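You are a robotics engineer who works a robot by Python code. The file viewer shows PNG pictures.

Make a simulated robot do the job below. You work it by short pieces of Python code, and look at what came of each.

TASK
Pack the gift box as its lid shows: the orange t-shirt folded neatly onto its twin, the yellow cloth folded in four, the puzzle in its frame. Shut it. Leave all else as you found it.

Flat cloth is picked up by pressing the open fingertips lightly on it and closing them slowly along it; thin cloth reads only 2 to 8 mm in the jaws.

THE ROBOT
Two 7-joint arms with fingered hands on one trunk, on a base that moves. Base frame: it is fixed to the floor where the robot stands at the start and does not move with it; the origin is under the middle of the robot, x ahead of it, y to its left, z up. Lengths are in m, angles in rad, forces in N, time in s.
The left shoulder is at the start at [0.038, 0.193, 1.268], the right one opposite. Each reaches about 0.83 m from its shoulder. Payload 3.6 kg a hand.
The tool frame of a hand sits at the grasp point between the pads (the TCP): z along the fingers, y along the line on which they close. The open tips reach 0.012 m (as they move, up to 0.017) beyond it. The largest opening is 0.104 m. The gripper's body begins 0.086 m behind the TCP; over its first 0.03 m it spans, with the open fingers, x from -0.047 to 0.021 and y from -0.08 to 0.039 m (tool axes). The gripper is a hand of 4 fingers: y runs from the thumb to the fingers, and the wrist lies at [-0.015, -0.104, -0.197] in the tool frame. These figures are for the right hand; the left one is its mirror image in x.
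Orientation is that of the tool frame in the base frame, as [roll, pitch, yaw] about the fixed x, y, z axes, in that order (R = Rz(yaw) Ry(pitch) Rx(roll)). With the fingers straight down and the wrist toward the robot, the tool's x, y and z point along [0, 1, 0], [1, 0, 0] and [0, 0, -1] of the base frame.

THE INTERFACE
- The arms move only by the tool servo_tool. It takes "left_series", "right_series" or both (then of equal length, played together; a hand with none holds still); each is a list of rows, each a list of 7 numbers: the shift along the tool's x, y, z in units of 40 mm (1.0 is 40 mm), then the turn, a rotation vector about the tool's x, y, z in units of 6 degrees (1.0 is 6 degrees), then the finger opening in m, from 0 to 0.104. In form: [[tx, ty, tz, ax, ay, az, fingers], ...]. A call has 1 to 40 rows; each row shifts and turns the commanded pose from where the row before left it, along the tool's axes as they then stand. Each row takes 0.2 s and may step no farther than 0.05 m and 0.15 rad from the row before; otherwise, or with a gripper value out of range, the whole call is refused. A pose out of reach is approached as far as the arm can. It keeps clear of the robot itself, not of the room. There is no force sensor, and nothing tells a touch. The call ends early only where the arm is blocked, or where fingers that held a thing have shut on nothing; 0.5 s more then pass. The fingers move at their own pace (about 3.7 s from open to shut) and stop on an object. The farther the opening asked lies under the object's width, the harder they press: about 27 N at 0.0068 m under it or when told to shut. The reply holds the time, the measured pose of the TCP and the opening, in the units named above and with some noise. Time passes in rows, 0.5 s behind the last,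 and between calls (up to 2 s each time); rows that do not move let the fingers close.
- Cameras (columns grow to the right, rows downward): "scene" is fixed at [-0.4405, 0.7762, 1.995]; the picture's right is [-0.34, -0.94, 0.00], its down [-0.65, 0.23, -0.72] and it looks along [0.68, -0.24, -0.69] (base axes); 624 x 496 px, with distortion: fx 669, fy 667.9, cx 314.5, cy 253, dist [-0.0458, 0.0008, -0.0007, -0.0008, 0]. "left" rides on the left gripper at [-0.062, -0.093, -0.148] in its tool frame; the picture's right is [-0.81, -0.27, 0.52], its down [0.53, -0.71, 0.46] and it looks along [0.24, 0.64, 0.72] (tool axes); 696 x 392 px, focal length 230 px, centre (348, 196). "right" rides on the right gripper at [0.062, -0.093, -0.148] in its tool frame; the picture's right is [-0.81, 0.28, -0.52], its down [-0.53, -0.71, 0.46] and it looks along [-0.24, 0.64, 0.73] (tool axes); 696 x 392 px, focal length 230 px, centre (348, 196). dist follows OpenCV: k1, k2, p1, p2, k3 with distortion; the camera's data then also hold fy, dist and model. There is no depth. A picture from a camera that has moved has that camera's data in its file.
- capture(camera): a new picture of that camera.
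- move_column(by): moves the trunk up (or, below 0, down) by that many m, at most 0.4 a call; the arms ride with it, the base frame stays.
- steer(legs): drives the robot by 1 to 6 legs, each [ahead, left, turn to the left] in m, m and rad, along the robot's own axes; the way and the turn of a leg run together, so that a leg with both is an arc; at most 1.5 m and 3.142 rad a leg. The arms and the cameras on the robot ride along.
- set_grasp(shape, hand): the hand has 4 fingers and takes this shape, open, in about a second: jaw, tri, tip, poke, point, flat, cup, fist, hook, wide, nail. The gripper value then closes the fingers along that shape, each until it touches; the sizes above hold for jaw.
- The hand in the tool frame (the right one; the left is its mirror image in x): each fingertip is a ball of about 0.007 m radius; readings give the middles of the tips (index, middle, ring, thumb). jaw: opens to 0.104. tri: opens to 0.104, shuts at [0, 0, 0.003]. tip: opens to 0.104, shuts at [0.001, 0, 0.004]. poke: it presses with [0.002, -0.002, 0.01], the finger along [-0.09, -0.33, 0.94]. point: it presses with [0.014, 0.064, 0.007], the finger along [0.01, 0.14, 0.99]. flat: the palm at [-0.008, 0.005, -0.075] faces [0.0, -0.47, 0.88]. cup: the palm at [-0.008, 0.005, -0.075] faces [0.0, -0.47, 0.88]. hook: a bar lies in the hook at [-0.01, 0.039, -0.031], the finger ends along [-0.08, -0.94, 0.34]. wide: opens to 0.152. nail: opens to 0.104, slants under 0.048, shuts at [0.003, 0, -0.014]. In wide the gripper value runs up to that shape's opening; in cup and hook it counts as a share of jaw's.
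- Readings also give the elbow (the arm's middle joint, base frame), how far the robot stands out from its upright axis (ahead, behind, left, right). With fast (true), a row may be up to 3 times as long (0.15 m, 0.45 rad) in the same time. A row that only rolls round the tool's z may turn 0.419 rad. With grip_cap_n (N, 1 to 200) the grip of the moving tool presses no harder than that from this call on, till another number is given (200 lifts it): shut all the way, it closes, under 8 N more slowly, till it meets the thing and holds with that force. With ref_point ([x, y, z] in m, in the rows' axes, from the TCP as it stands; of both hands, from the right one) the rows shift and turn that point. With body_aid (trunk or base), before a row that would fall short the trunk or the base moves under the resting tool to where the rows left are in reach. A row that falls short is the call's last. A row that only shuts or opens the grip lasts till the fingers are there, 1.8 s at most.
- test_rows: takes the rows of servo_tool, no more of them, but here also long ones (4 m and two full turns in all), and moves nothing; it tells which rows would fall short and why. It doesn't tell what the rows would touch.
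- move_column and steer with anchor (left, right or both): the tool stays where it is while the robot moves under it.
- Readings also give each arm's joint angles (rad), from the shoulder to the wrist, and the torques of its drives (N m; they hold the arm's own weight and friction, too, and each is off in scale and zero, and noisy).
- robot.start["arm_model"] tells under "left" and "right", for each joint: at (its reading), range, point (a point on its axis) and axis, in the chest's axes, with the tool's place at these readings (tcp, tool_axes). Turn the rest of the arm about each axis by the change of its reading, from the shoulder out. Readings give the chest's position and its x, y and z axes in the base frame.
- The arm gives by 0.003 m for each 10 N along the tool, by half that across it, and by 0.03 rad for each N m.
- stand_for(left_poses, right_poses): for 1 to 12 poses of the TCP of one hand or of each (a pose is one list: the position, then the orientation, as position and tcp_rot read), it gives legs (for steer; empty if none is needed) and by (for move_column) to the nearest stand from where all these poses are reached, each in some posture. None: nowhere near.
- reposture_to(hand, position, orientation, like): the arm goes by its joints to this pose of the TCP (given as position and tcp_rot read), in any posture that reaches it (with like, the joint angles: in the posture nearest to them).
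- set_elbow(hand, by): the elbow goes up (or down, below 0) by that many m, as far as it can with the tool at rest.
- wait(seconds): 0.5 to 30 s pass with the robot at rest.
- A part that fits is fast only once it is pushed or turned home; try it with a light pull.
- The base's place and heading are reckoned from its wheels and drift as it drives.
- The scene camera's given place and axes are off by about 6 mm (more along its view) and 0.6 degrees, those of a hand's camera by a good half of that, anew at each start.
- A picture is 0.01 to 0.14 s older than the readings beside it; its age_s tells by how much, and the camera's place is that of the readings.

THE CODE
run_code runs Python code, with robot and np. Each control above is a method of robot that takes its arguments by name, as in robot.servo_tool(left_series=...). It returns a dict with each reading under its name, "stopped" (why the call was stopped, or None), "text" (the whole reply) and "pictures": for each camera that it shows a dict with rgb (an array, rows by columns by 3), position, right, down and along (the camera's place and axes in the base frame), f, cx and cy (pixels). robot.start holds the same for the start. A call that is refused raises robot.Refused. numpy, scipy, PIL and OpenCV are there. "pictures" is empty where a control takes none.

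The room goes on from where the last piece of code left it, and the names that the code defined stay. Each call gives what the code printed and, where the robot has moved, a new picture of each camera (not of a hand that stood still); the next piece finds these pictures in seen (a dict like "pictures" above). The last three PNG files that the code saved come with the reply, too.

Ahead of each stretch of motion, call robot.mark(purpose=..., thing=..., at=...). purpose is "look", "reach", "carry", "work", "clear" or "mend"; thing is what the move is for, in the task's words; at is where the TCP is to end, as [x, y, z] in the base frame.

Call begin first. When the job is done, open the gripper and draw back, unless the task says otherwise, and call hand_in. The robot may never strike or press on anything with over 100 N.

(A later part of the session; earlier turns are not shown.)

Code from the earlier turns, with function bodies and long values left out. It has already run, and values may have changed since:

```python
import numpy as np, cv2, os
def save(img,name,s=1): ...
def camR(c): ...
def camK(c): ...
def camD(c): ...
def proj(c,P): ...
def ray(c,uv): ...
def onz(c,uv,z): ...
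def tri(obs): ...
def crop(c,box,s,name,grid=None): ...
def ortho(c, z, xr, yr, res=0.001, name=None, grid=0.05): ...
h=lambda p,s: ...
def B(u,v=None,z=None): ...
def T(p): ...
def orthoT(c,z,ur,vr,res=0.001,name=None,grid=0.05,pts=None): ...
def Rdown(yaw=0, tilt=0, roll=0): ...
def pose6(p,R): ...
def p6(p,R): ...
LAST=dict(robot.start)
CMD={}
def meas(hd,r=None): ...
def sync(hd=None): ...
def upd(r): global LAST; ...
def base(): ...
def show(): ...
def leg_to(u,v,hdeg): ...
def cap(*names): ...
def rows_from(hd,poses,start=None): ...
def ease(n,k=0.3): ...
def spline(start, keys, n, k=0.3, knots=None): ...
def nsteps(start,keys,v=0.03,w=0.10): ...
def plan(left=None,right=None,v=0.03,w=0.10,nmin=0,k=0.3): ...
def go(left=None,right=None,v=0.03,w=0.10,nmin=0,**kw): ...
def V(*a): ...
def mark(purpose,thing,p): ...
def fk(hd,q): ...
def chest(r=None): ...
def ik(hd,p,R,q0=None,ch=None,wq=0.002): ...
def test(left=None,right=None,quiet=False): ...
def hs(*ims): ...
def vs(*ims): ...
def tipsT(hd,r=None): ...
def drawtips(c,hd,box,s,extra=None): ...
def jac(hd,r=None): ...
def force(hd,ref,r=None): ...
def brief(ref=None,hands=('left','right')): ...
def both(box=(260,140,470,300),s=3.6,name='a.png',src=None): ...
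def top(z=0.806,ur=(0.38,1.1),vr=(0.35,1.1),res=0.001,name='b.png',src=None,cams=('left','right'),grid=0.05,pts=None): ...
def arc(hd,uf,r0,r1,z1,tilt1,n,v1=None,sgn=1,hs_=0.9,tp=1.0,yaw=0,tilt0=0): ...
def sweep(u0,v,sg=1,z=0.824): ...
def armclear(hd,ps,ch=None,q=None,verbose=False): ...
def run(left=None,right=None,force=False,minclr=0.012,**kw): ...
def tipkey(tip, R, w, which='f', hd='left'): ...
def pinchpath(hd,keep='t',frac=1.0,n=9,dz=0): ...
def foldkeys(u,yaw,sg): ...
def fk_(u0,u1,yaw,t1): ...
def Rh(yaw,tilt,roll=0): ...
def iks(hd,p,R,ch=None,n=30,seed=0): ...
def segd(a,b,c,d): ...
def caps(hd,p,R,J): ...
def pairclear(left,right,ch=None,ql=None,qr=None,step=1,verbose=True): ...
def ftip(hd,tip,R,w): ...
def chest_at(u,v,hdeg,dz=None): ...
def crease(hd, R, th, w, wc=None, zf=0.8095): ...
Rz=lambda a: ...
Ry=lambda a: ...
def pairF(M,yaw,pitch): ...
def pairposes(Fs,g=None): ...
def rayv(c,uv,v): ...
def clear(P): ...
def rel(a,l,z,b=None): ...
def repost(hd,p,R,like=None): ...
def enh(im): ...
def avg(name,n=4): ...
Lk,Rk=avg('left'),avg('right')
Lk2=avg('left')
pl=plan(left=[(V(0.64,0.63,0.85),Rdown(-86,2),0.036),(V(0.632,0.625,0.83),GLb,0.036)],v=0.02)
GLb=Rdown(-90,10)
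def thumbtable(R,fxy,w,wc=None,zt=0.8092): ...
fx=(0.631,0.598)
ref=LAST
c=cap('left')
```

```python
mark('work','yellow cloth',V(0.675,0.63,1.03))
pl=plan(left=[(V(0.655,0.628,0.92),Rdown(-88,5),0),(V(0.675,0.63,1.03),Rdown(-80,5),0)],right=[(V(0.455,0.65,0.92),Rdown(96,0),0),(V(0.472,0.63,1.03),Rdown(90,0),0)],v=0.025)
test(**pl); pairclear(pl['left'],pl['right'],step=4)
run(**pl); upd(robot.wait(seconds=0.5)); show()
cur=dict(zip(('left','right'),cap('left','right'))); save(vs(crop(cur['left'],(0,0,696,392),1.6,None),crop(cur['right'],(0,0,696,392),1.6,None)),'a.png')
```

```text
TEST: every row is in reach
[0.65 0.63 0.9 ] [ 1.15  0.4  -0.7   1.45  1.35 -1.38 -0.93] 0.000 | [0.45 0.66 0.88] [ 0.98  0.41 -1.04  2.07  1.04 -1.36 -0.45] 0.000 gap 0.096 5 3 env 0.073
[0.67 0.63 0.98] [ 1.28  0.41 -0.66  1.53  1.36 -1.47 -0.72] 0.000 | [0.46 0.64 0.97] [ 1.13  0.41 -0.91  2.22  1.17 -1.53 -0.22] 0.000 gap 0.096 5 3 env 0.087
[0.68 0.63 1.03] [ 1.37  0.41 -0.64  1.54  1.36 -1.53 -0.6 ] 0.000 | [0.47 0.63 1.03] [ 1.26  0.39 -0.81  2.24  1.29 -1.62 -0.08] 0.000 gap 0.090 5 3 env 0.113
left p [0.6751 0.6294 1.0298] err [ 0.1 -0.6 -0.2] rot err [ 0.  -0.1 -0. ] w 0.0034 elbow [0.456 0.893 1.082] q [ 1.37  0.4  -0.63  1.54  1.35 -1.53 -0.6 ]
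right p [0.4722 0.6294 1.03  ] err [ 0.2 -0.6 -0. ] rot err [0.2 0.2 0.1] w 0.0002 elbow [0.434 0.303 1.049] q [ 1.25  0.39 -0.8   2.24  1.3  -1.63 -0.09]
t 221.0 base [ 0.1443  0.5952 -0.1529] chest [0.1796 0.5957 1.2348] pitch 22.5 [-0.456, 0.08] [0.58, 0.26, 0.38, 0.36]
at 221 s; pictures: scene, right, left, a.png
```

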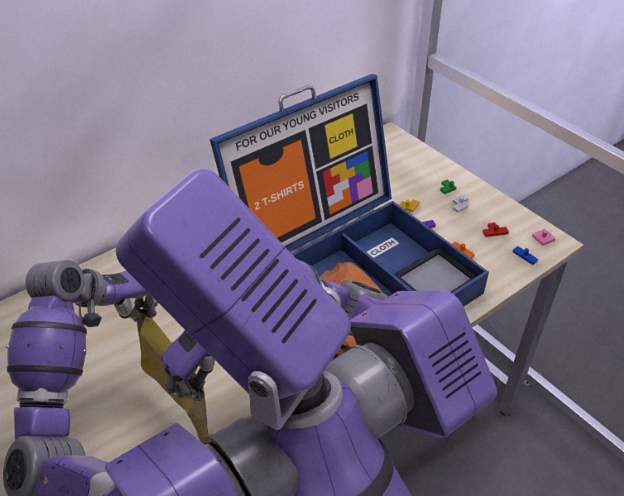

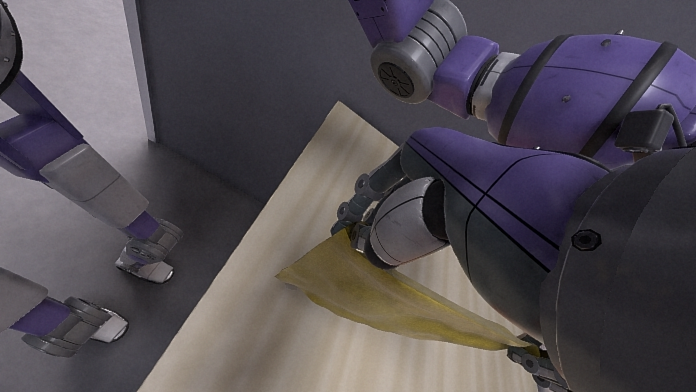

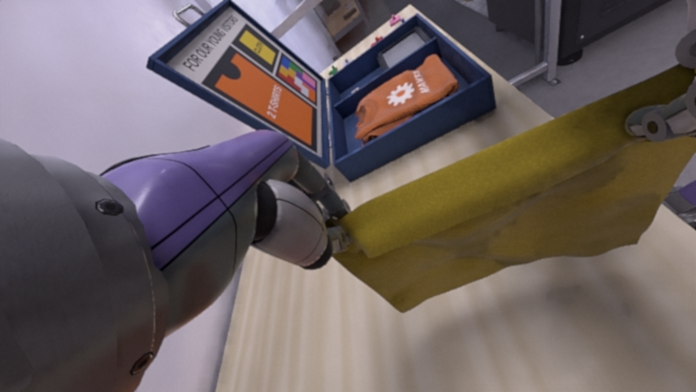

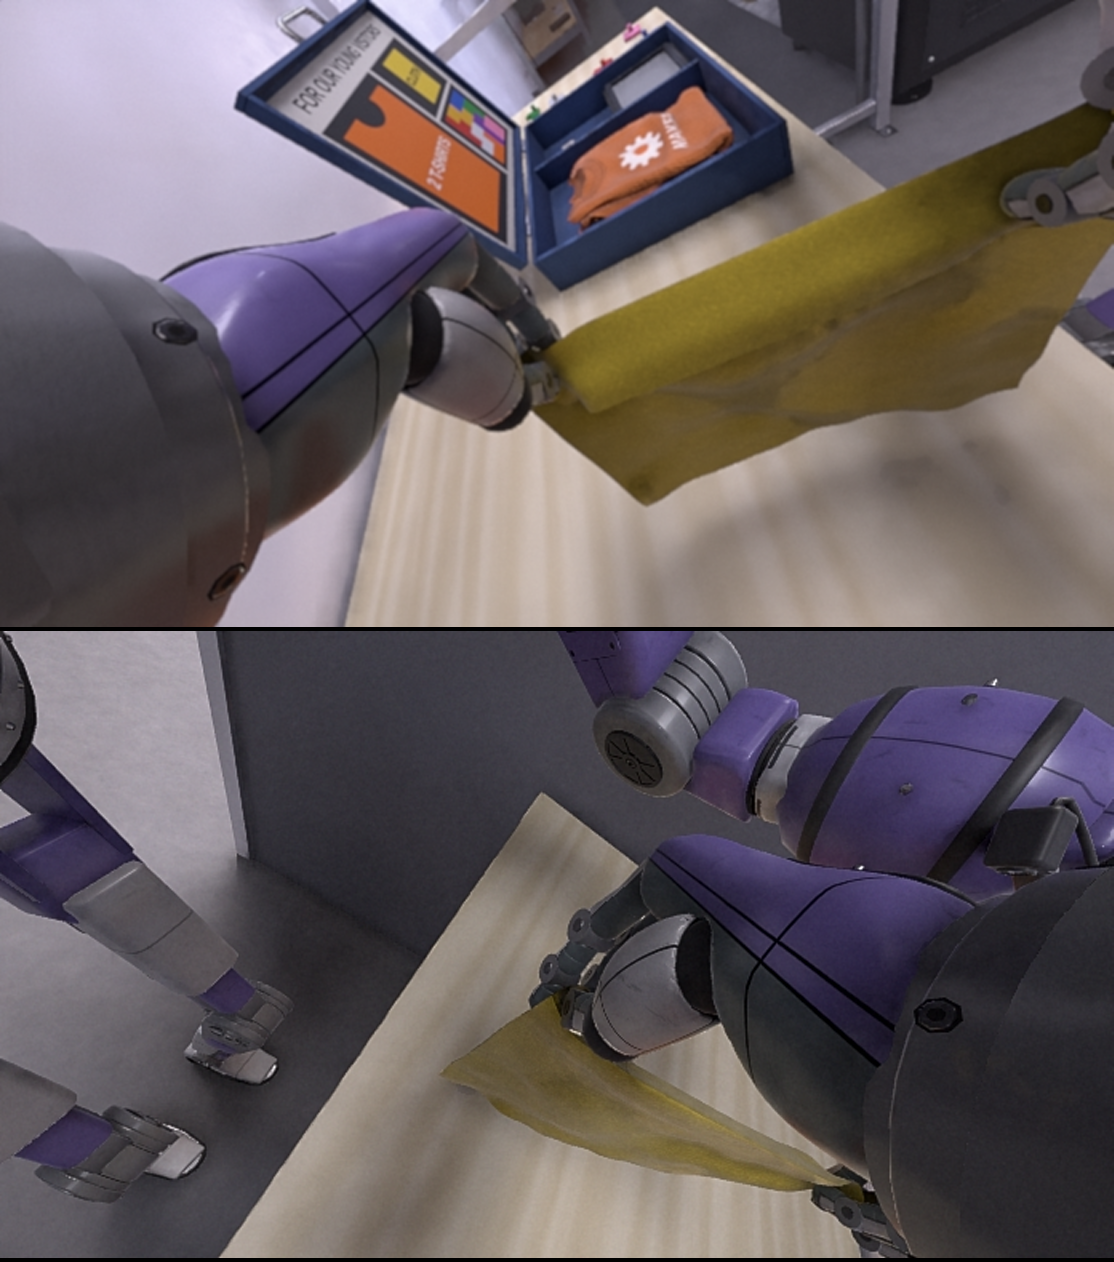

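```python
def two(v,z,tl=3,tr=0,du=0,dv=0,roll=-22): return (V(0.703+du,v+dv,z),Rdown(-88,tl),0),(V(0.50+du,v,z),Rh(90,tr,roll),0)
def pathLR(ks): return dict(left=[k[0] for k in ks],right=[k[1] for k in ks])
mark('work','yellow cloth',V(0.703,0.60,0.85))
p1=plan(**pathLR([two(0.72,1.025),two(0.79,0.985)]),v=0.025)
ks=pathLR([two(0.765,0.965),two(0.71,0.935),two(0.645,0.885),two(0.60,0.848)])
p2={hd:spline(p1[hd][-1],ks[hd],16,0.15) for hd in ks}
pp={hd:p1[hd]+[p1[hd][-1]]+p2[hd] for hd in ks}
test(**pp); pairclear(pp['left'],pp['right'],step=5)
run(**pp); show()
cur=dict(zip(('left','right'),cap('left','right'))); top(src=cur,ur=(0.42,0.80),vr=(0.5,0.88),res=0.0005,z=0.804,grid=0.02)
```

```text
TEST: every row is in reach
[0.69 0.67 1.03] [ 1.41  0.43 -0.6   1.4   1.42 -1.6  -0.78] 0.000 | [0.49 0.66 1.03] [ 1.29  0.31 -0.91  2.24  1.09 -1.6  -0.1 ] 0.000 gap 0.113 1 3 env 0.115
[0.7  0.76 1.01] [ 1.41  0.54 -0.56  1.24  1.49 -1.68 -1.06] 0.000 | [0.5  0.75 1.01] [ 1.33  0.09 -1.14  2.12  0.72 -1.53 -0.07] 0.000 gap 0.078 1 3 env 0.128
[0.7  0.79 0.98] [ 1.37  0.57 -0.55  1.19  1.5  -1.67 -1.16] 0.000 | [0.5  0.79 0.98] [ 1.29  0.02 -1.22  2.    0.63 -1.45 -0.08] 0.000 gap 0.062 1 3 env 0.129
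[0.7  0.72 0.94] [ 1.31  0.46 -0.61  1.22  1.42 -1.55 -1.1 ] 0.000 | [0.5  0.72 0.94] [ 1.2   0.27 -1.22  2.15  0.62 -1.35 -0.13] 0.000 gap 0.092 1 3 env 0.085
[0.7  0.65 0.89] [ 1.27  0.33 -0.68  1.15  1.33 -1.42 -1.09] 0.000 | [0.5  0.65 0.89] [ 1.09  0.52 -1.23  2.22  0.62 -1.17 -0.23] 0.000 gap 0.117 1 3 env 0.089
[0.7  0.6  0.85] [ 1.26  0.2  -0.73  1.01  1.27 -1.31 -1.13] 0.000 | [0.5  0.6  0.85] [ 1.    0.71 -1.25  2.21  0.62 -0.97 -0.32] 0.000 gap 0.131 5 3 env 0.103
left p [0.7027 0.5995 0.848 ] err [-0.3 -0.5 -0. ] rot err [0.1 0.  0. ] w 0.0034 elbow [0.448 0.831 1.044] q [ 1.26  0.2  -0.74  1.01  1.28 -1.3  -1.12]
right p [0.5004 0.5995 0.8476] err [ 0.4 -0.5 -0.4] rot err [-0.  -0.1 -0. ] w 0.0002 elbow [0.345 0.222 1.02 ] q [ 0.97  0.7  -1.21  2.21  0.63 -0.98 -0.35]
t 228.9 base [ 0.1443  0.5952 -0.1529] chest [0.1794 0.5959 1.2353] pitch 22.4 [-0.456, 0.08] [0.62, 0.26, 0.31, 0.44]
at 229 s; pictures: scene, right, left, b.png
```

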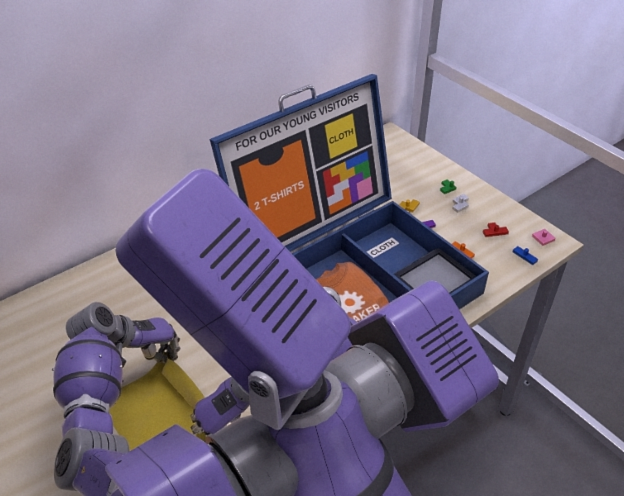

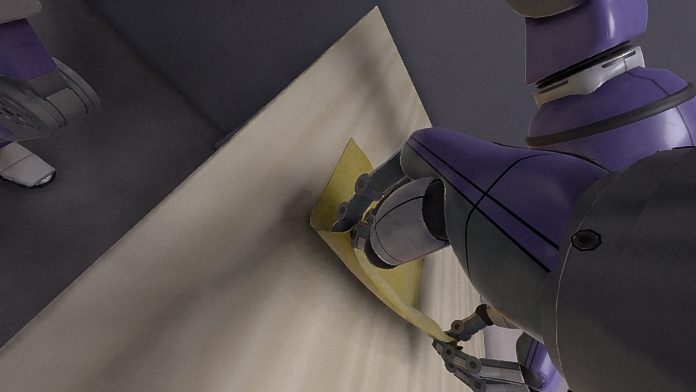

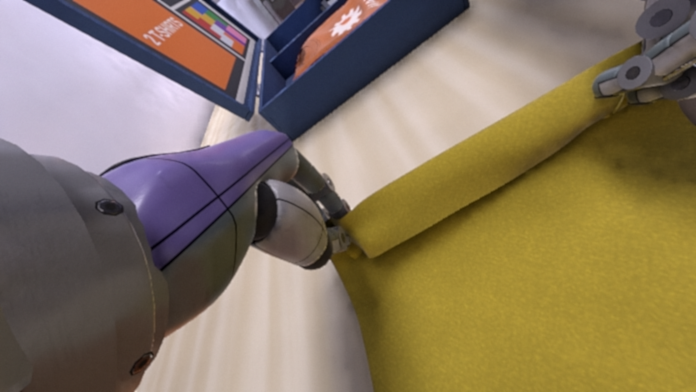

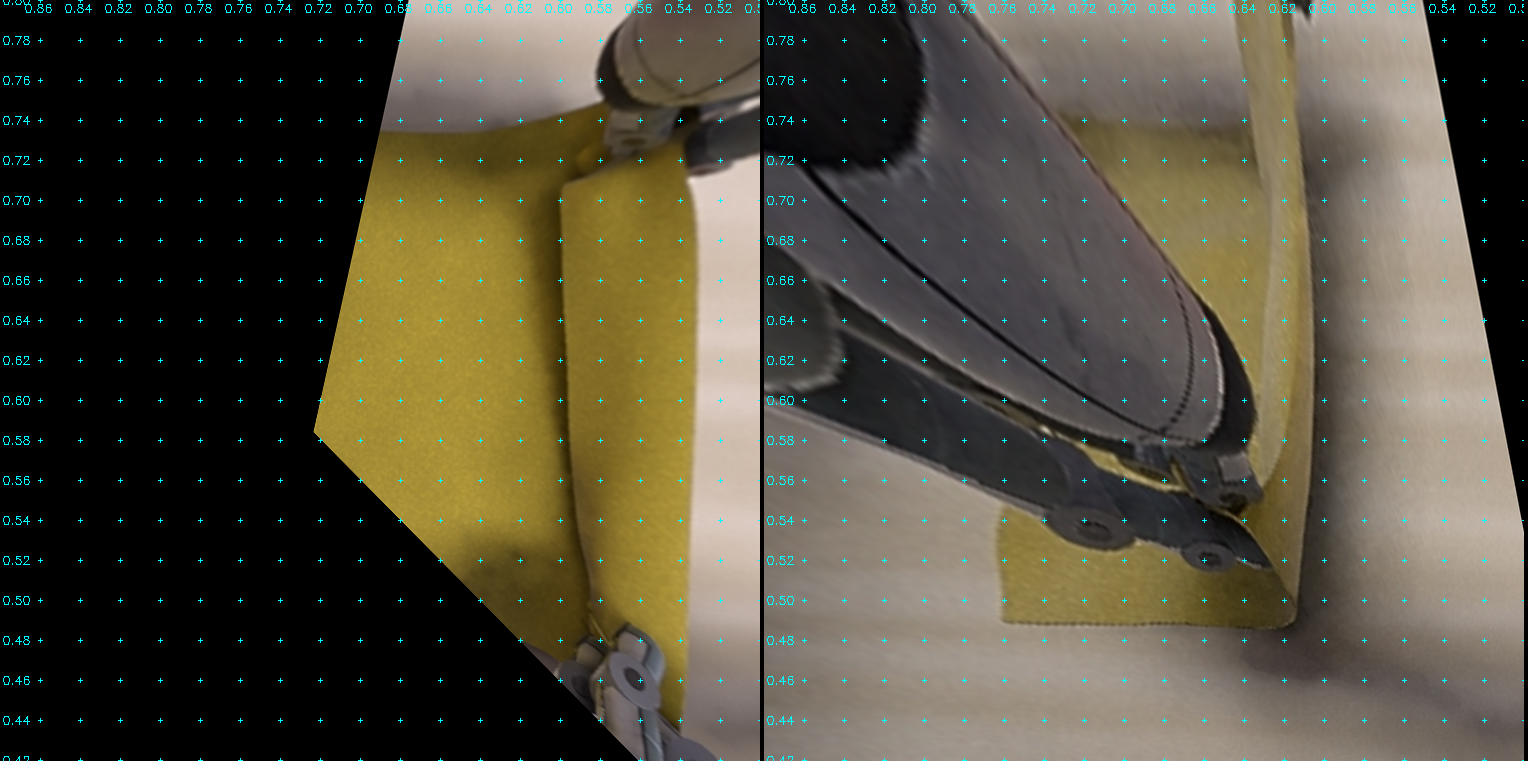

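```python
Sx=cap('scene'); orthoT(Sx,0.804,(0.42,0.80),(0.5,0.88),0.0006,'a.png',0.02)
mark('work','yellow cloth',V(0.703,0.715,0.822))
ks=pathLR([two(0.635,0.868,dv=-0.004),two(0.675,0.875,dv=-0.012,tl=6),two(0.715,0.858,dv=-0.018,tl=10,tr=-6),two(0.737,0.826,dv=-0.021,tl=14,tr=-12)])
go(**ks,v=0.016); show()
cur=dict(zip(('left','right'),cap('left','right'))); top(src=cur,ur=(0.42,0.80),vr=(0.55,0.85),res=0.0005,z=0.808,grid=0.02)
```

```text
left p [0.7035 0.715  0.826 ] err [ 0.5 -1.   0. ] rot err [ 0.2 -0.1 -0.1] w 0.0034 elbow [0.428 0.885 1.037] q [ 1.18  0.37 -0.55  0.85  1.51 -1.4  -1.52]
right p [0.5005 0.7362 0.8262] err [ 0.5 -0.8  0.2] rot err [ 0.  -0.2 -0.1] w 0.0002 elbow [0.399 0.39  0.989] q [ 1.07  0.13 -1.37  1.83  0.43 -1.32 -0.24]
t 232.7 base [ 0.1443  0.5952 -0.1529] chest [0.1795 0.5957 1.2353] pitch 22.4 [-0.456, 0.08] [0.61, 0.26, 0.38, 0.26]
at 233 s; pictures: scene, right, left, a.png, b.png
```

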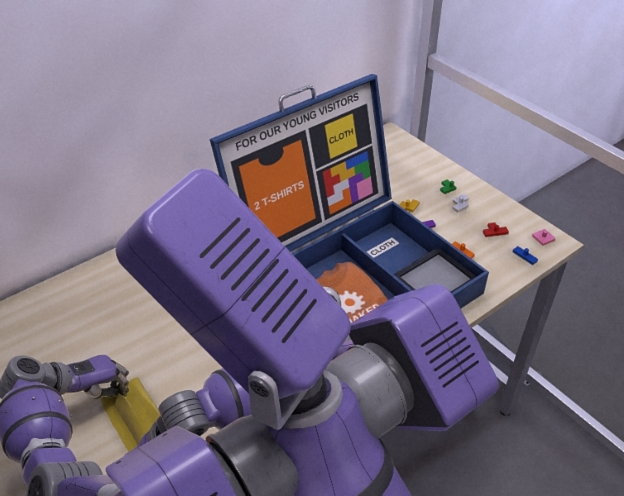

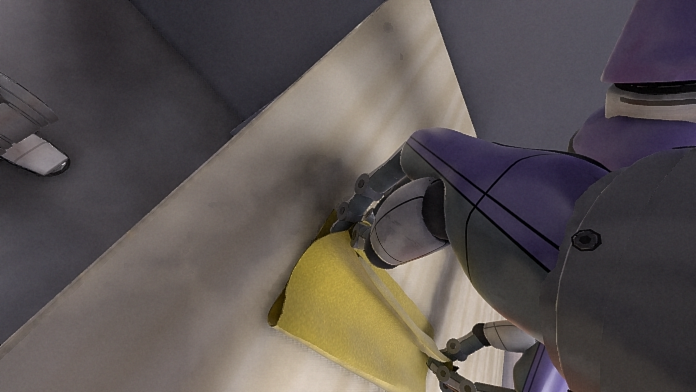

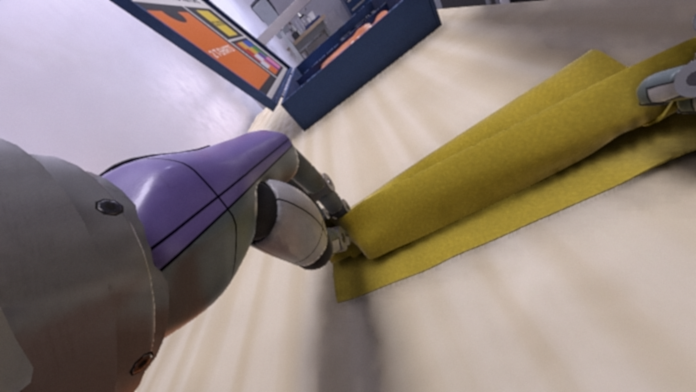

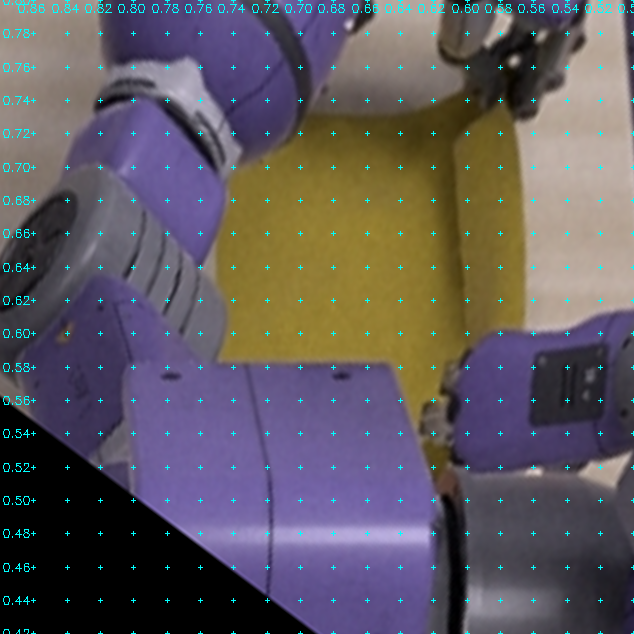

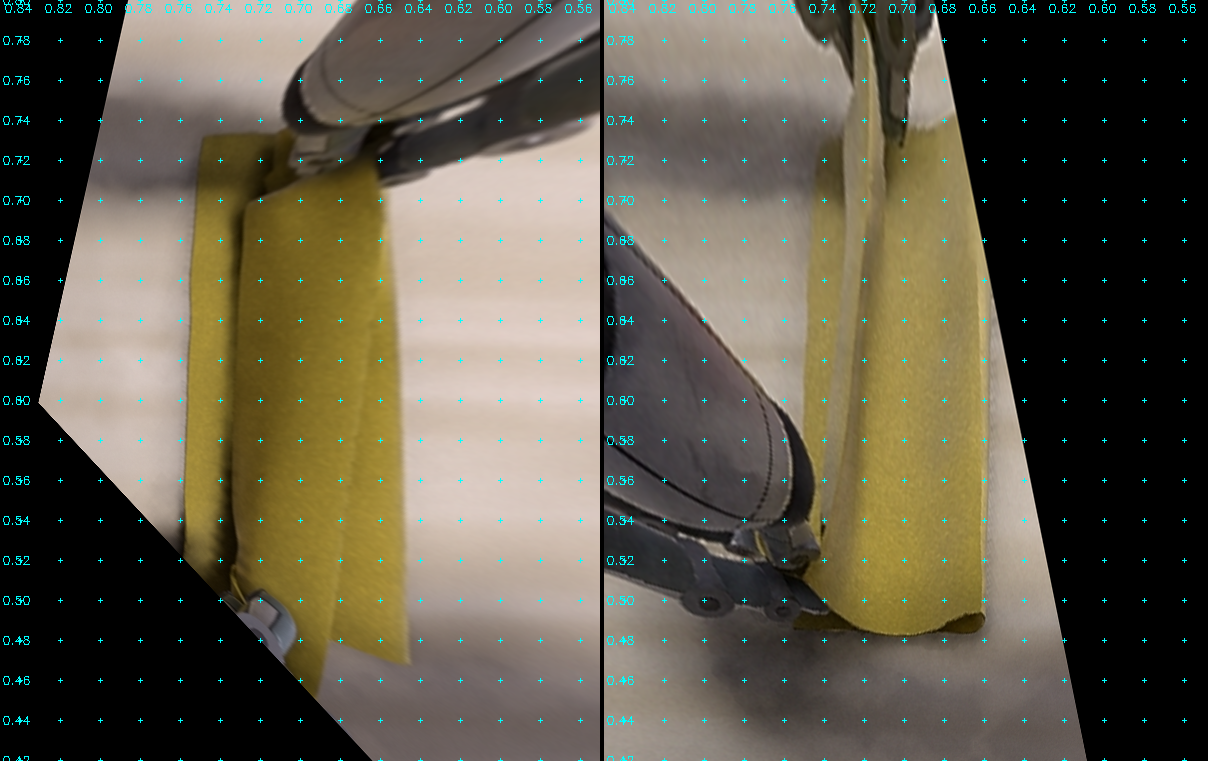

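```python
mark('clear','yellow cloth',V(0.70,0.72,0.90))
pl_,pr_=CMD['left'],CMD['right']
L=[(pl_[0],pl_[1],w) for w in (0.012,0.02,0.03,0.03,0.03)]; R_=[(pr_[0],pr_[1],w) for w in (0.012,0.02,0.03,0.03,0.03)]
L+=spline(L[-1],[(V(0.705,0.716,0.86),Rdown(-86,8),.034),(V(0.715,0.70,0.92),Rh(-60,-10,0),.04)],12); R_+=spline(R_[-1],[(V(0.497,0.737,0.86),Rh(88,-10,-18),.034),(V(0.50,0.66,0.92),Rh(55,-15,0),.04)],12)
pairclear(L,R_,step=4); run(left=L,right=R_); show()
cur=dict(zip(('left','right'),cap('left','right'))); top(src=cur,ur=(0.42,0.80),vr=(0.55,0.85),res=0.0005,z=0.806,grid=0.02)
```

```text
[0.7  0.72 0.83] [ 1.18  0.37 -0.54  0.85  1.52 -1.4  -1.52] 0.000 | [0.5  0.74 0.83] [ 1.07  0.13 -1.37  1.83  0.44 -1.32 -0.24] 0.000 gap 0.078 1 3 env 0.076
[0.7  0.72 0.83] [ 1.18  0.37 -0.54  0.85  1.52 -1.4  -1.52] 0.000 | [0.5  0.74 0.83] [ 1.07  0.13 -1.37  1.83  0.44 -1.32 -0.24] 0.000 gap 0.078 1 3 env 0.076
[0.71 0.72 0.86] [ 1.19  0.42 -0.58  1.07  1.42 -1.4  -1.26] 0.000 | [0.5  0.74 0.87] [ 1.1   0.1  -1.26  1.9   0.53 -1.46 -0.13] 0.000 gap 0.066 1 3 env 0.082
[0.71 0.71 0.9 ] [ 1.23  0.44 -0.62  1.31  1.18 -1.42 -0.76] 0.000 | [0.5  0.7  0.91] [ 1.09  0.1  -1.09  1.97  0.59 -1.7   0.15] 0.000 gap 0.074 1 3 env 0.082
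[0.71 0.7  0.92] [ 1.28  0.4  -0.68  1.35  1.02 -1.48 -0.49] 0.000 | [0.5  0.66 0.92] [ 1.05  0.16 -0.96  2.04  0.64 -1.81  0.3 ] 0.000 gap 0.078 5 3 env 0.071
left p [0.7149 0.6987 0.9199] err [-0.1 -1.3 -0.1] rot err [0.1 0.2 0.1] w 0.0395 elbow [0.445 0.899 1.07 ] q [ 1.31  0.43 -0.75  1.35  1.07 -1.44 -0.46]
right p [0.5006 0.6593 0.92  ] err [ 0.6 -0.7 -0. ] rot err [ 0.2  0.1 -0.3] w 0.0375 elbow [0.426 0.351 1.021] q [ 1.18  0.25 -1.1   2.04  0.76 -1.7   0.43]
t 237.8 base [ 0.1443  0.5952 -0.1529] chest [0.1793 0.5957 1.2359] pitch 22.3 [-0.456, 0.08] [0.64, 0.26, 0.38, 0.31]
at 238 s; pictures: scene, right, left, b.png
```

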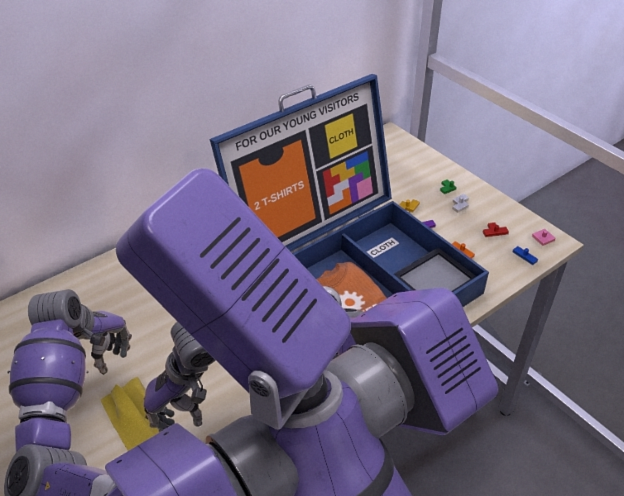

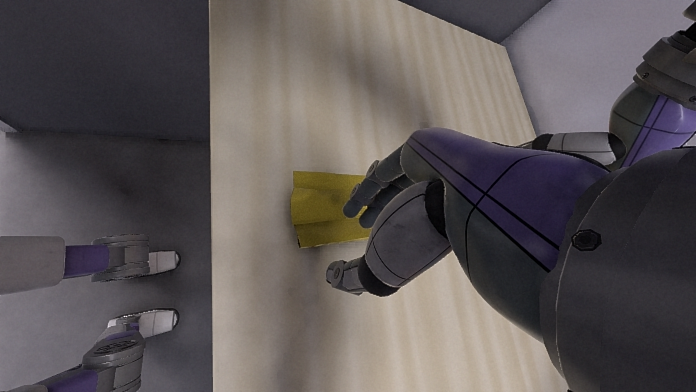

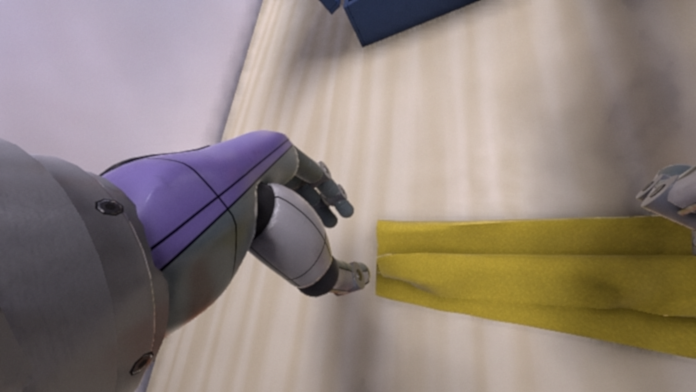

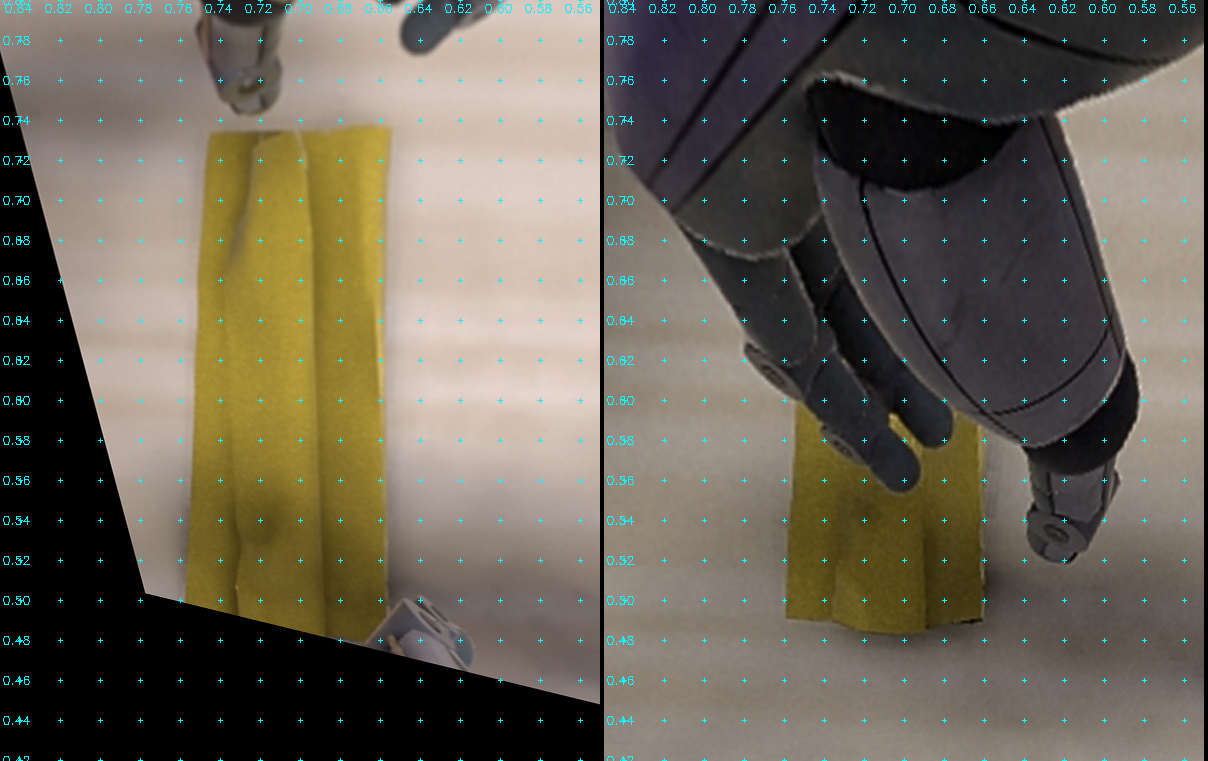

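```python
Lk,Rk,Sk=avg('left'),avg('right'),avg('scene')
save(vs(enh(crop(Lk,(365,200,696,370),4.4,None)),hs(enh(crop(Rk,(280,160,380,260),7,None)),enh(crop(Sk,(90,365,175,455),7.7,None)))),'a.png')
```

```text
at 238 s; pictures: a.png
```

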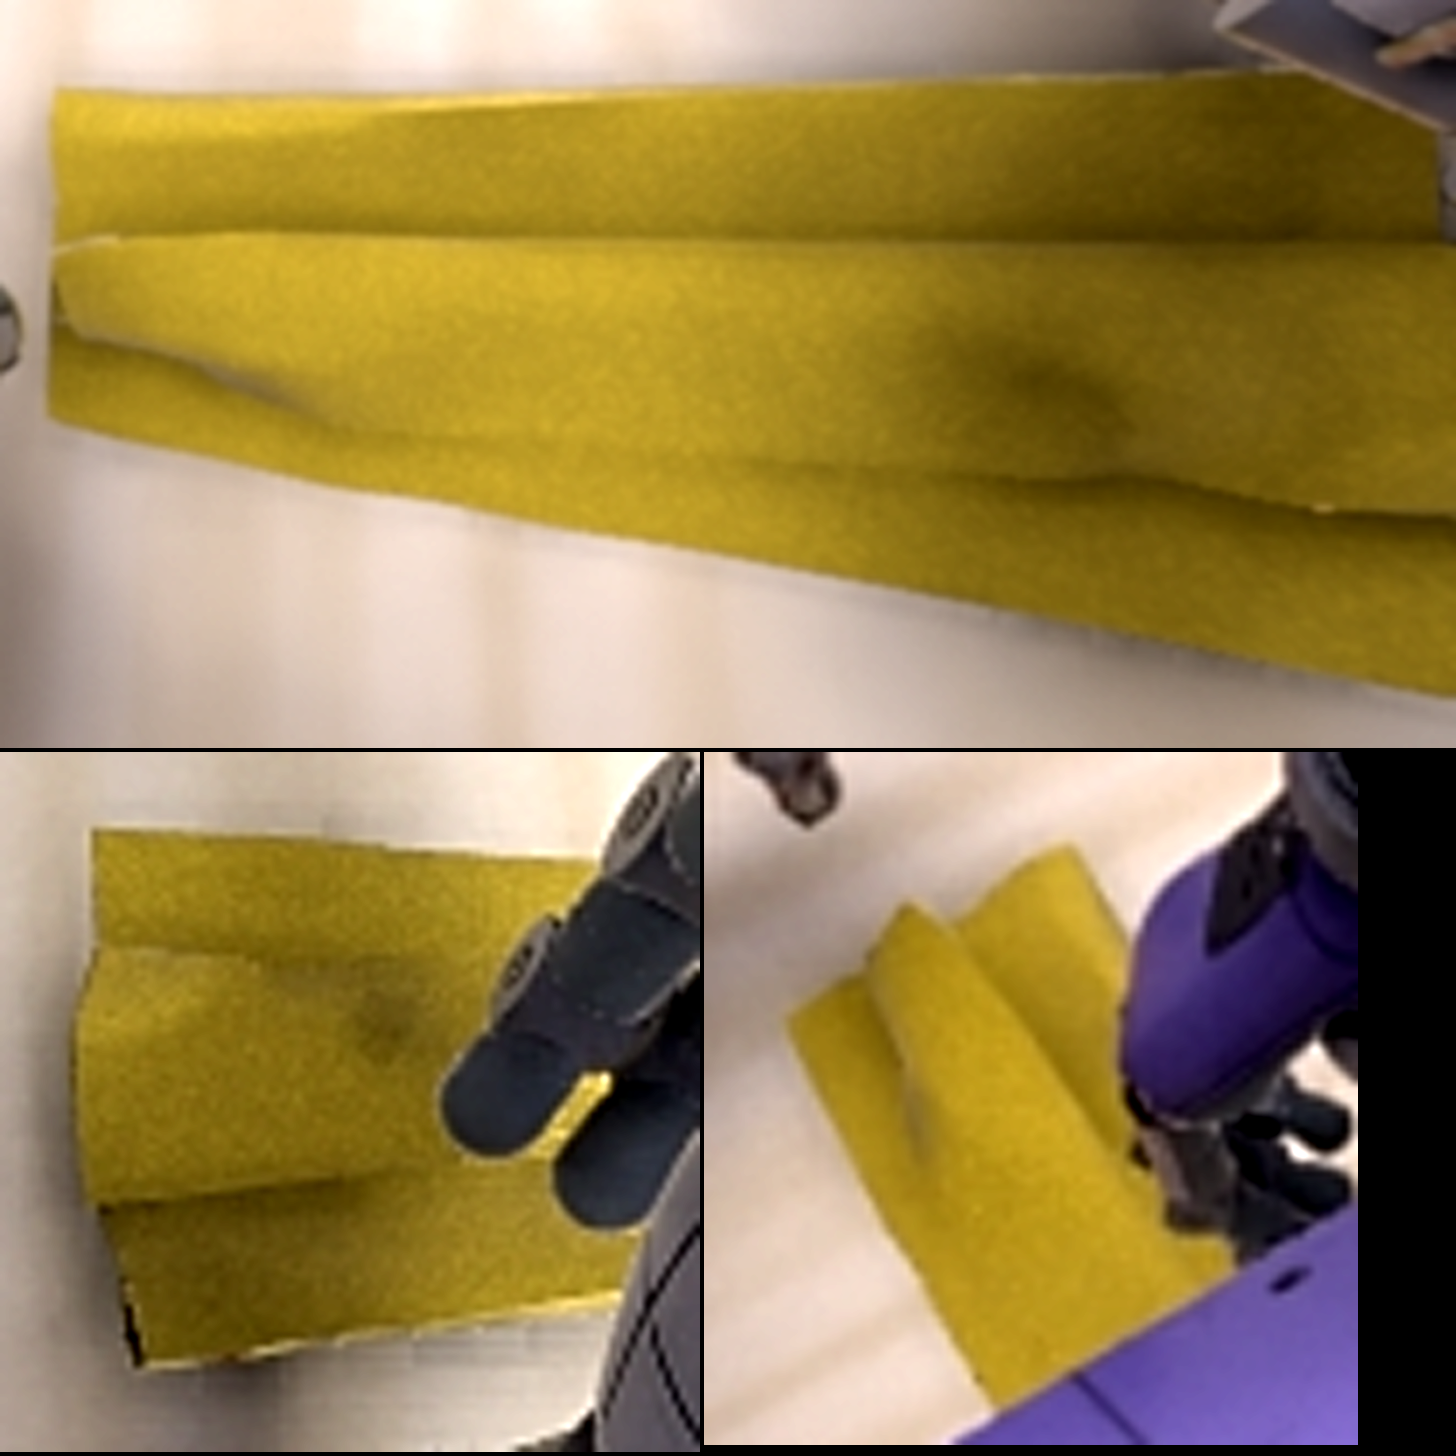

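```python
def span(u,v0,v1,yaw,z,tilt=None):
    w=v1-v0-0.014; tl=np.degrees(0.0014/(v1-v0)) if tilt is None else tilt
    return (V(u,(v0+v1)/2,z),Rdown(yaw,tl),w)
mark('work','yellow cloth',V(0.68,0.71,0.813))
go(left=[span(0.68,0.678,0.729,-90,0.85),span(0.68,0.678,0.729,-90,0.825)],right=[span(0.525,0.677,0.724,90,0.85),span(0.525,0.677,0.724,90,0.825)],v=0.022); ref=LAST
go(left=[span(0.68,0.678,0.729,-90,0.8128)],right=[span(0.525,0.677,0.724,90,0.8128)],v=0.004); brief(ref)
cur=dict(zip(('left','right'),cap('left','right'))); both((250,100,650,370),2,src=cur)
```

```text
left [0.68   0.7029 0.8146] err [ 0.  -0.6  1.8] w 0.0374 F [-1.3  1.6  3.8] tipz [0.8049 0.8044 0.8074 0.8046]
right [0.5255 0.7    0.8141] err [ 0.5 -0.5  1.3] w 0.0321 F [-0.4 -1.8  4.9] tipz [0.8043 0.8043 0.808  0.8034]
at 241 s; pictures: scene, right, left, a.png
```

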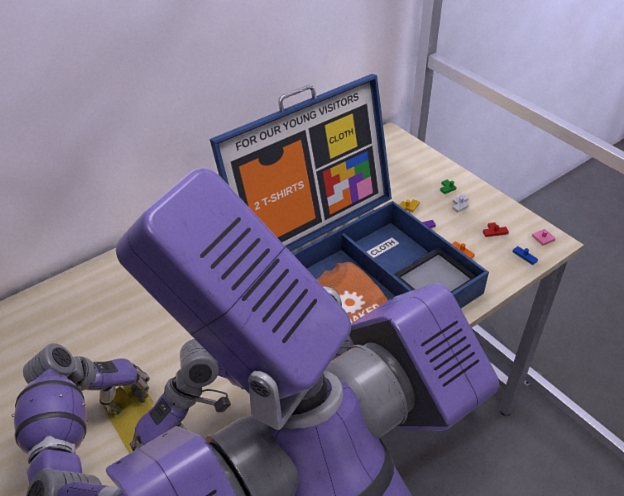

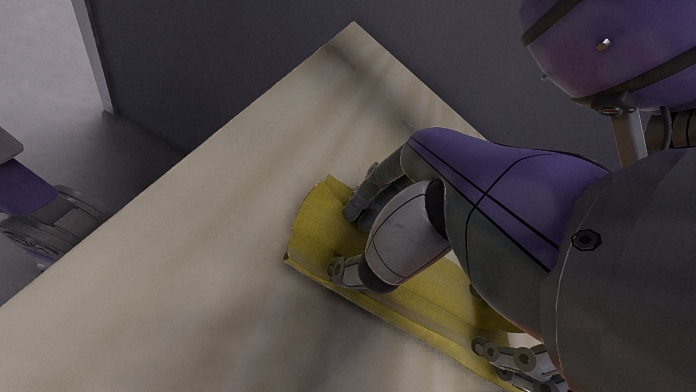

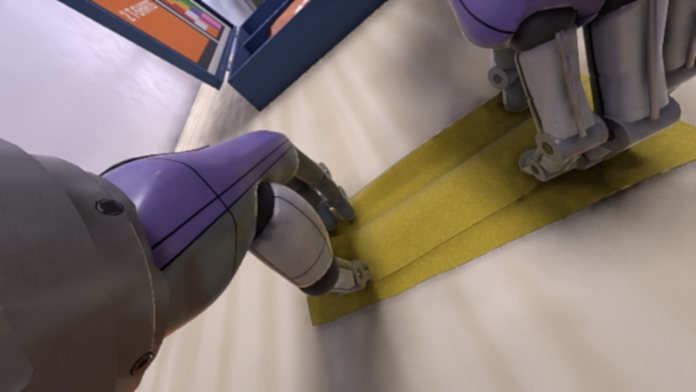

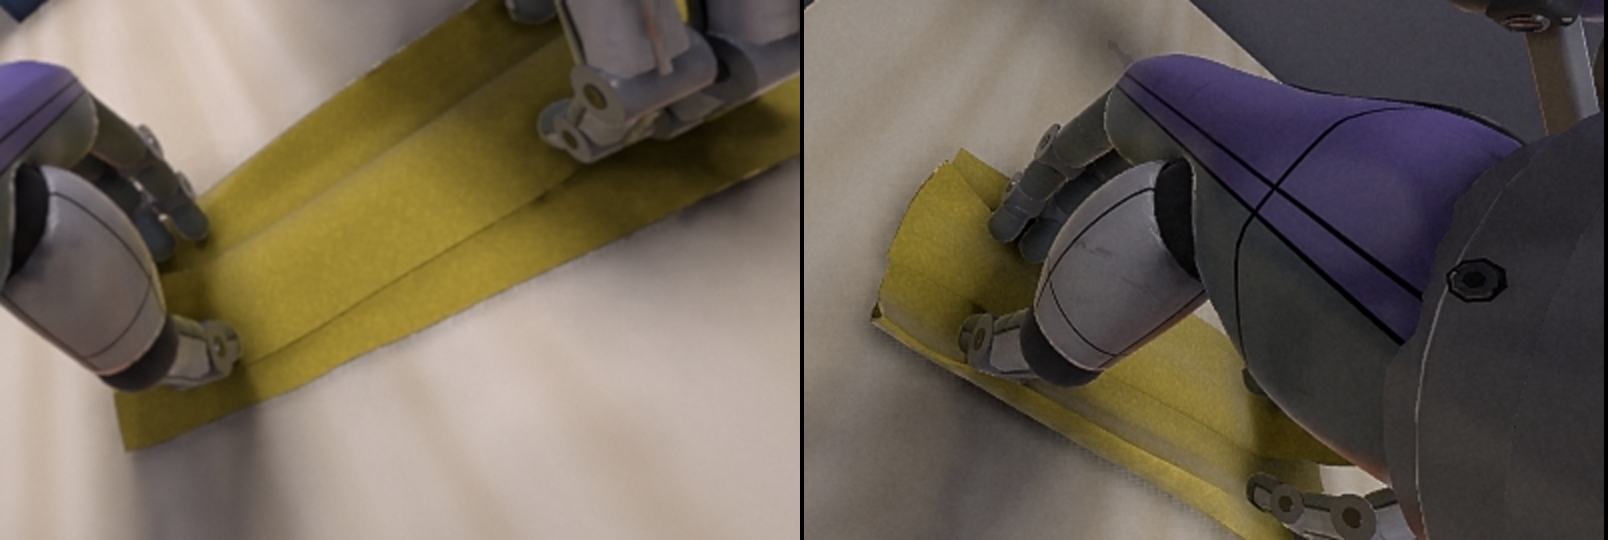

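```python
L=[span(0.68,0.678,0.729+0.02*s,-90,0.8135) for s in np.linspace(0,1,7)[1:]]; R_=[span(0.525,0.677,0.724+0.024*s,90,0.8135) for s in np.linspace(0,1,7)[1:]]
run(left=L,right=R_); brief(ref)
cur=dict(zip(('left','right'),cap('left','right'))); both((250,100,650,370),2,src=cur)
```

```text
left [0.6796 0.7124 0.8136] err [-0.4 -1.1  0.1] w 0.0602 F [ 0.4 -0.5  1. ] tipz [0.8031 0.8033 0.8072 0.8037]
right [0.5252 0.7111 0.8136] err [ 0.2 -1.4  0.1] w 0.0603 F [ 0.6  0.5 -0. ] tipz [0.8036 0.8032 0.8073 0.8028]
at 243 s; pictures: scene, right, left, a.png
```

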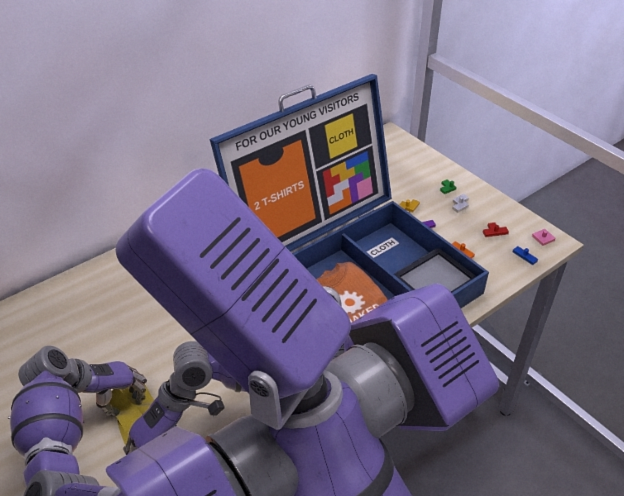

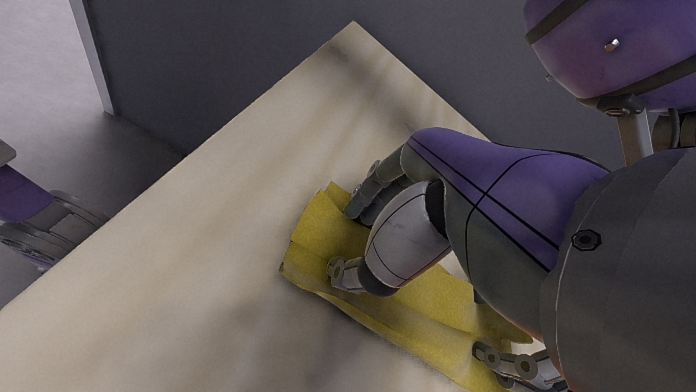

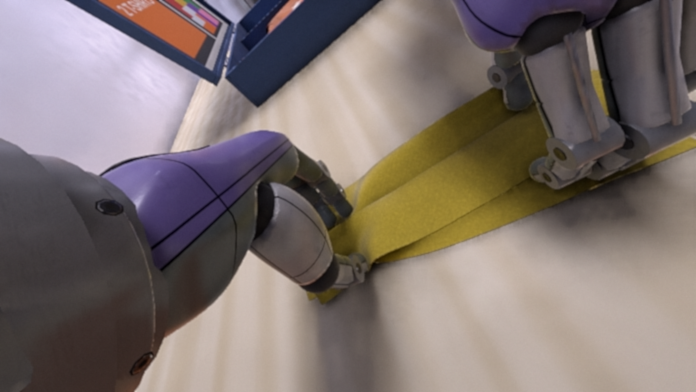

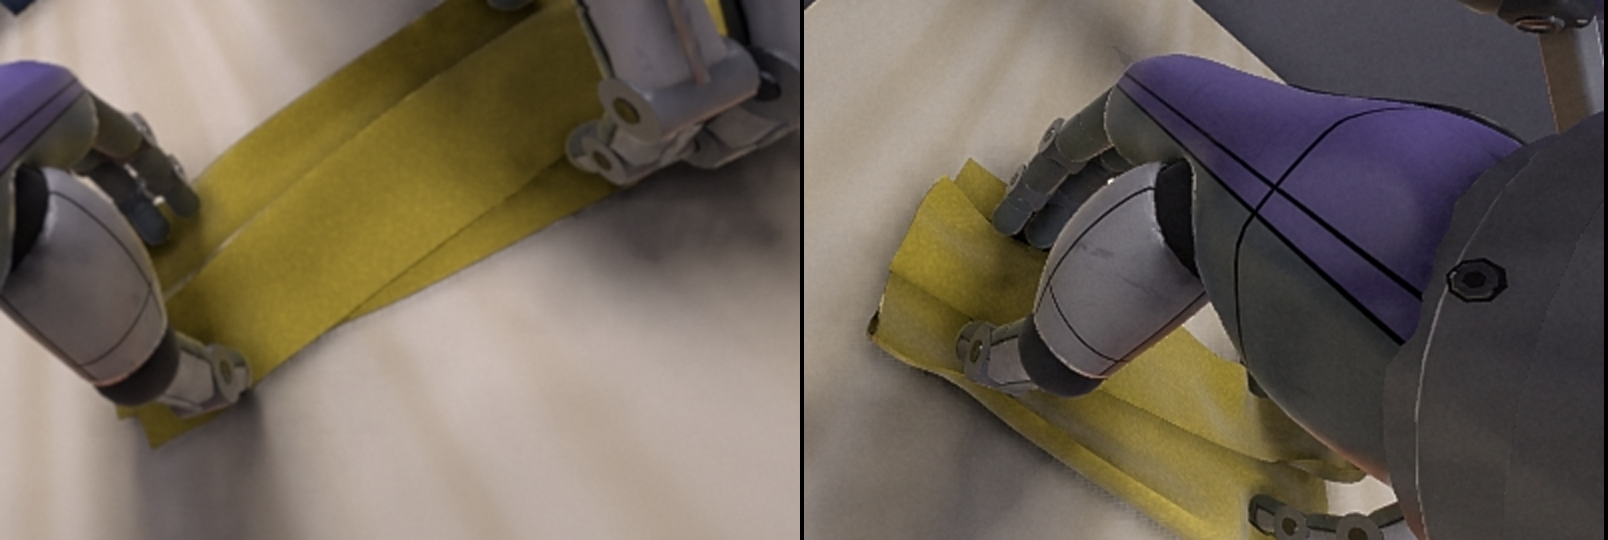

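```python
mark('clear','yellow cloth',V(0.72,0.72,0.90))
go(left=[(V(0.682,0.713,0.84),Rdown(-90,1),.058),(V(0.74,0.71,0.90),Rh(-75,-10,0),.04)],right=[(V(0.524,0.712,0.84),Rdown(90,1),.058),(V(0.50,0.655,0.875),Rh(20,10,0),.04)],v=0.025,w=0.12); show()
Lk,Rk,Sk=avg('left'),avg('right'),avg('scene'); cur=dict(left=Lk,right=Rk); top(src=cur,ur=(0.42,0.80),vr=(0.58,0.83),res=0.0004,z=0.808,grid=0.02)
save(hs(enh(crop(Lk,(350,170,696,392),2.4,None)),enh(crop(Rk,(130,60,370,300),3,None))),'a.png')
```

```text
left p [0.7398 0.7095 0.8994] err [-0.2 -0.5 -0.6] rot err [ 0.1  0.1 -0.1] w 0.0398 elbow [0.464 0.873 1.085] q [ 1.4   0.34 -0.76  1.03  1.18 -1.44 -0.9 ]
right p [0.5003 0.6543 0.8749] err [ 0.3 -0.7 -0.1] rot err [0.1 0.1 0. ] w 0.0405 elbow [0.278 0.35  0.93 ] q [ 0.61  0.25 -1.05  2.24 -0.23 -1.51  0.73]
t 247.5 base [ 0.1443  0.5952 -0.1529] chest [0.1792 0.5958 1.2356] pitch 22.4 [-0.456, 0.08] [0.65, 0.26, 0.36, 0.32]
at 248 s; pictures: scene, right, left, b.png, a.png
```

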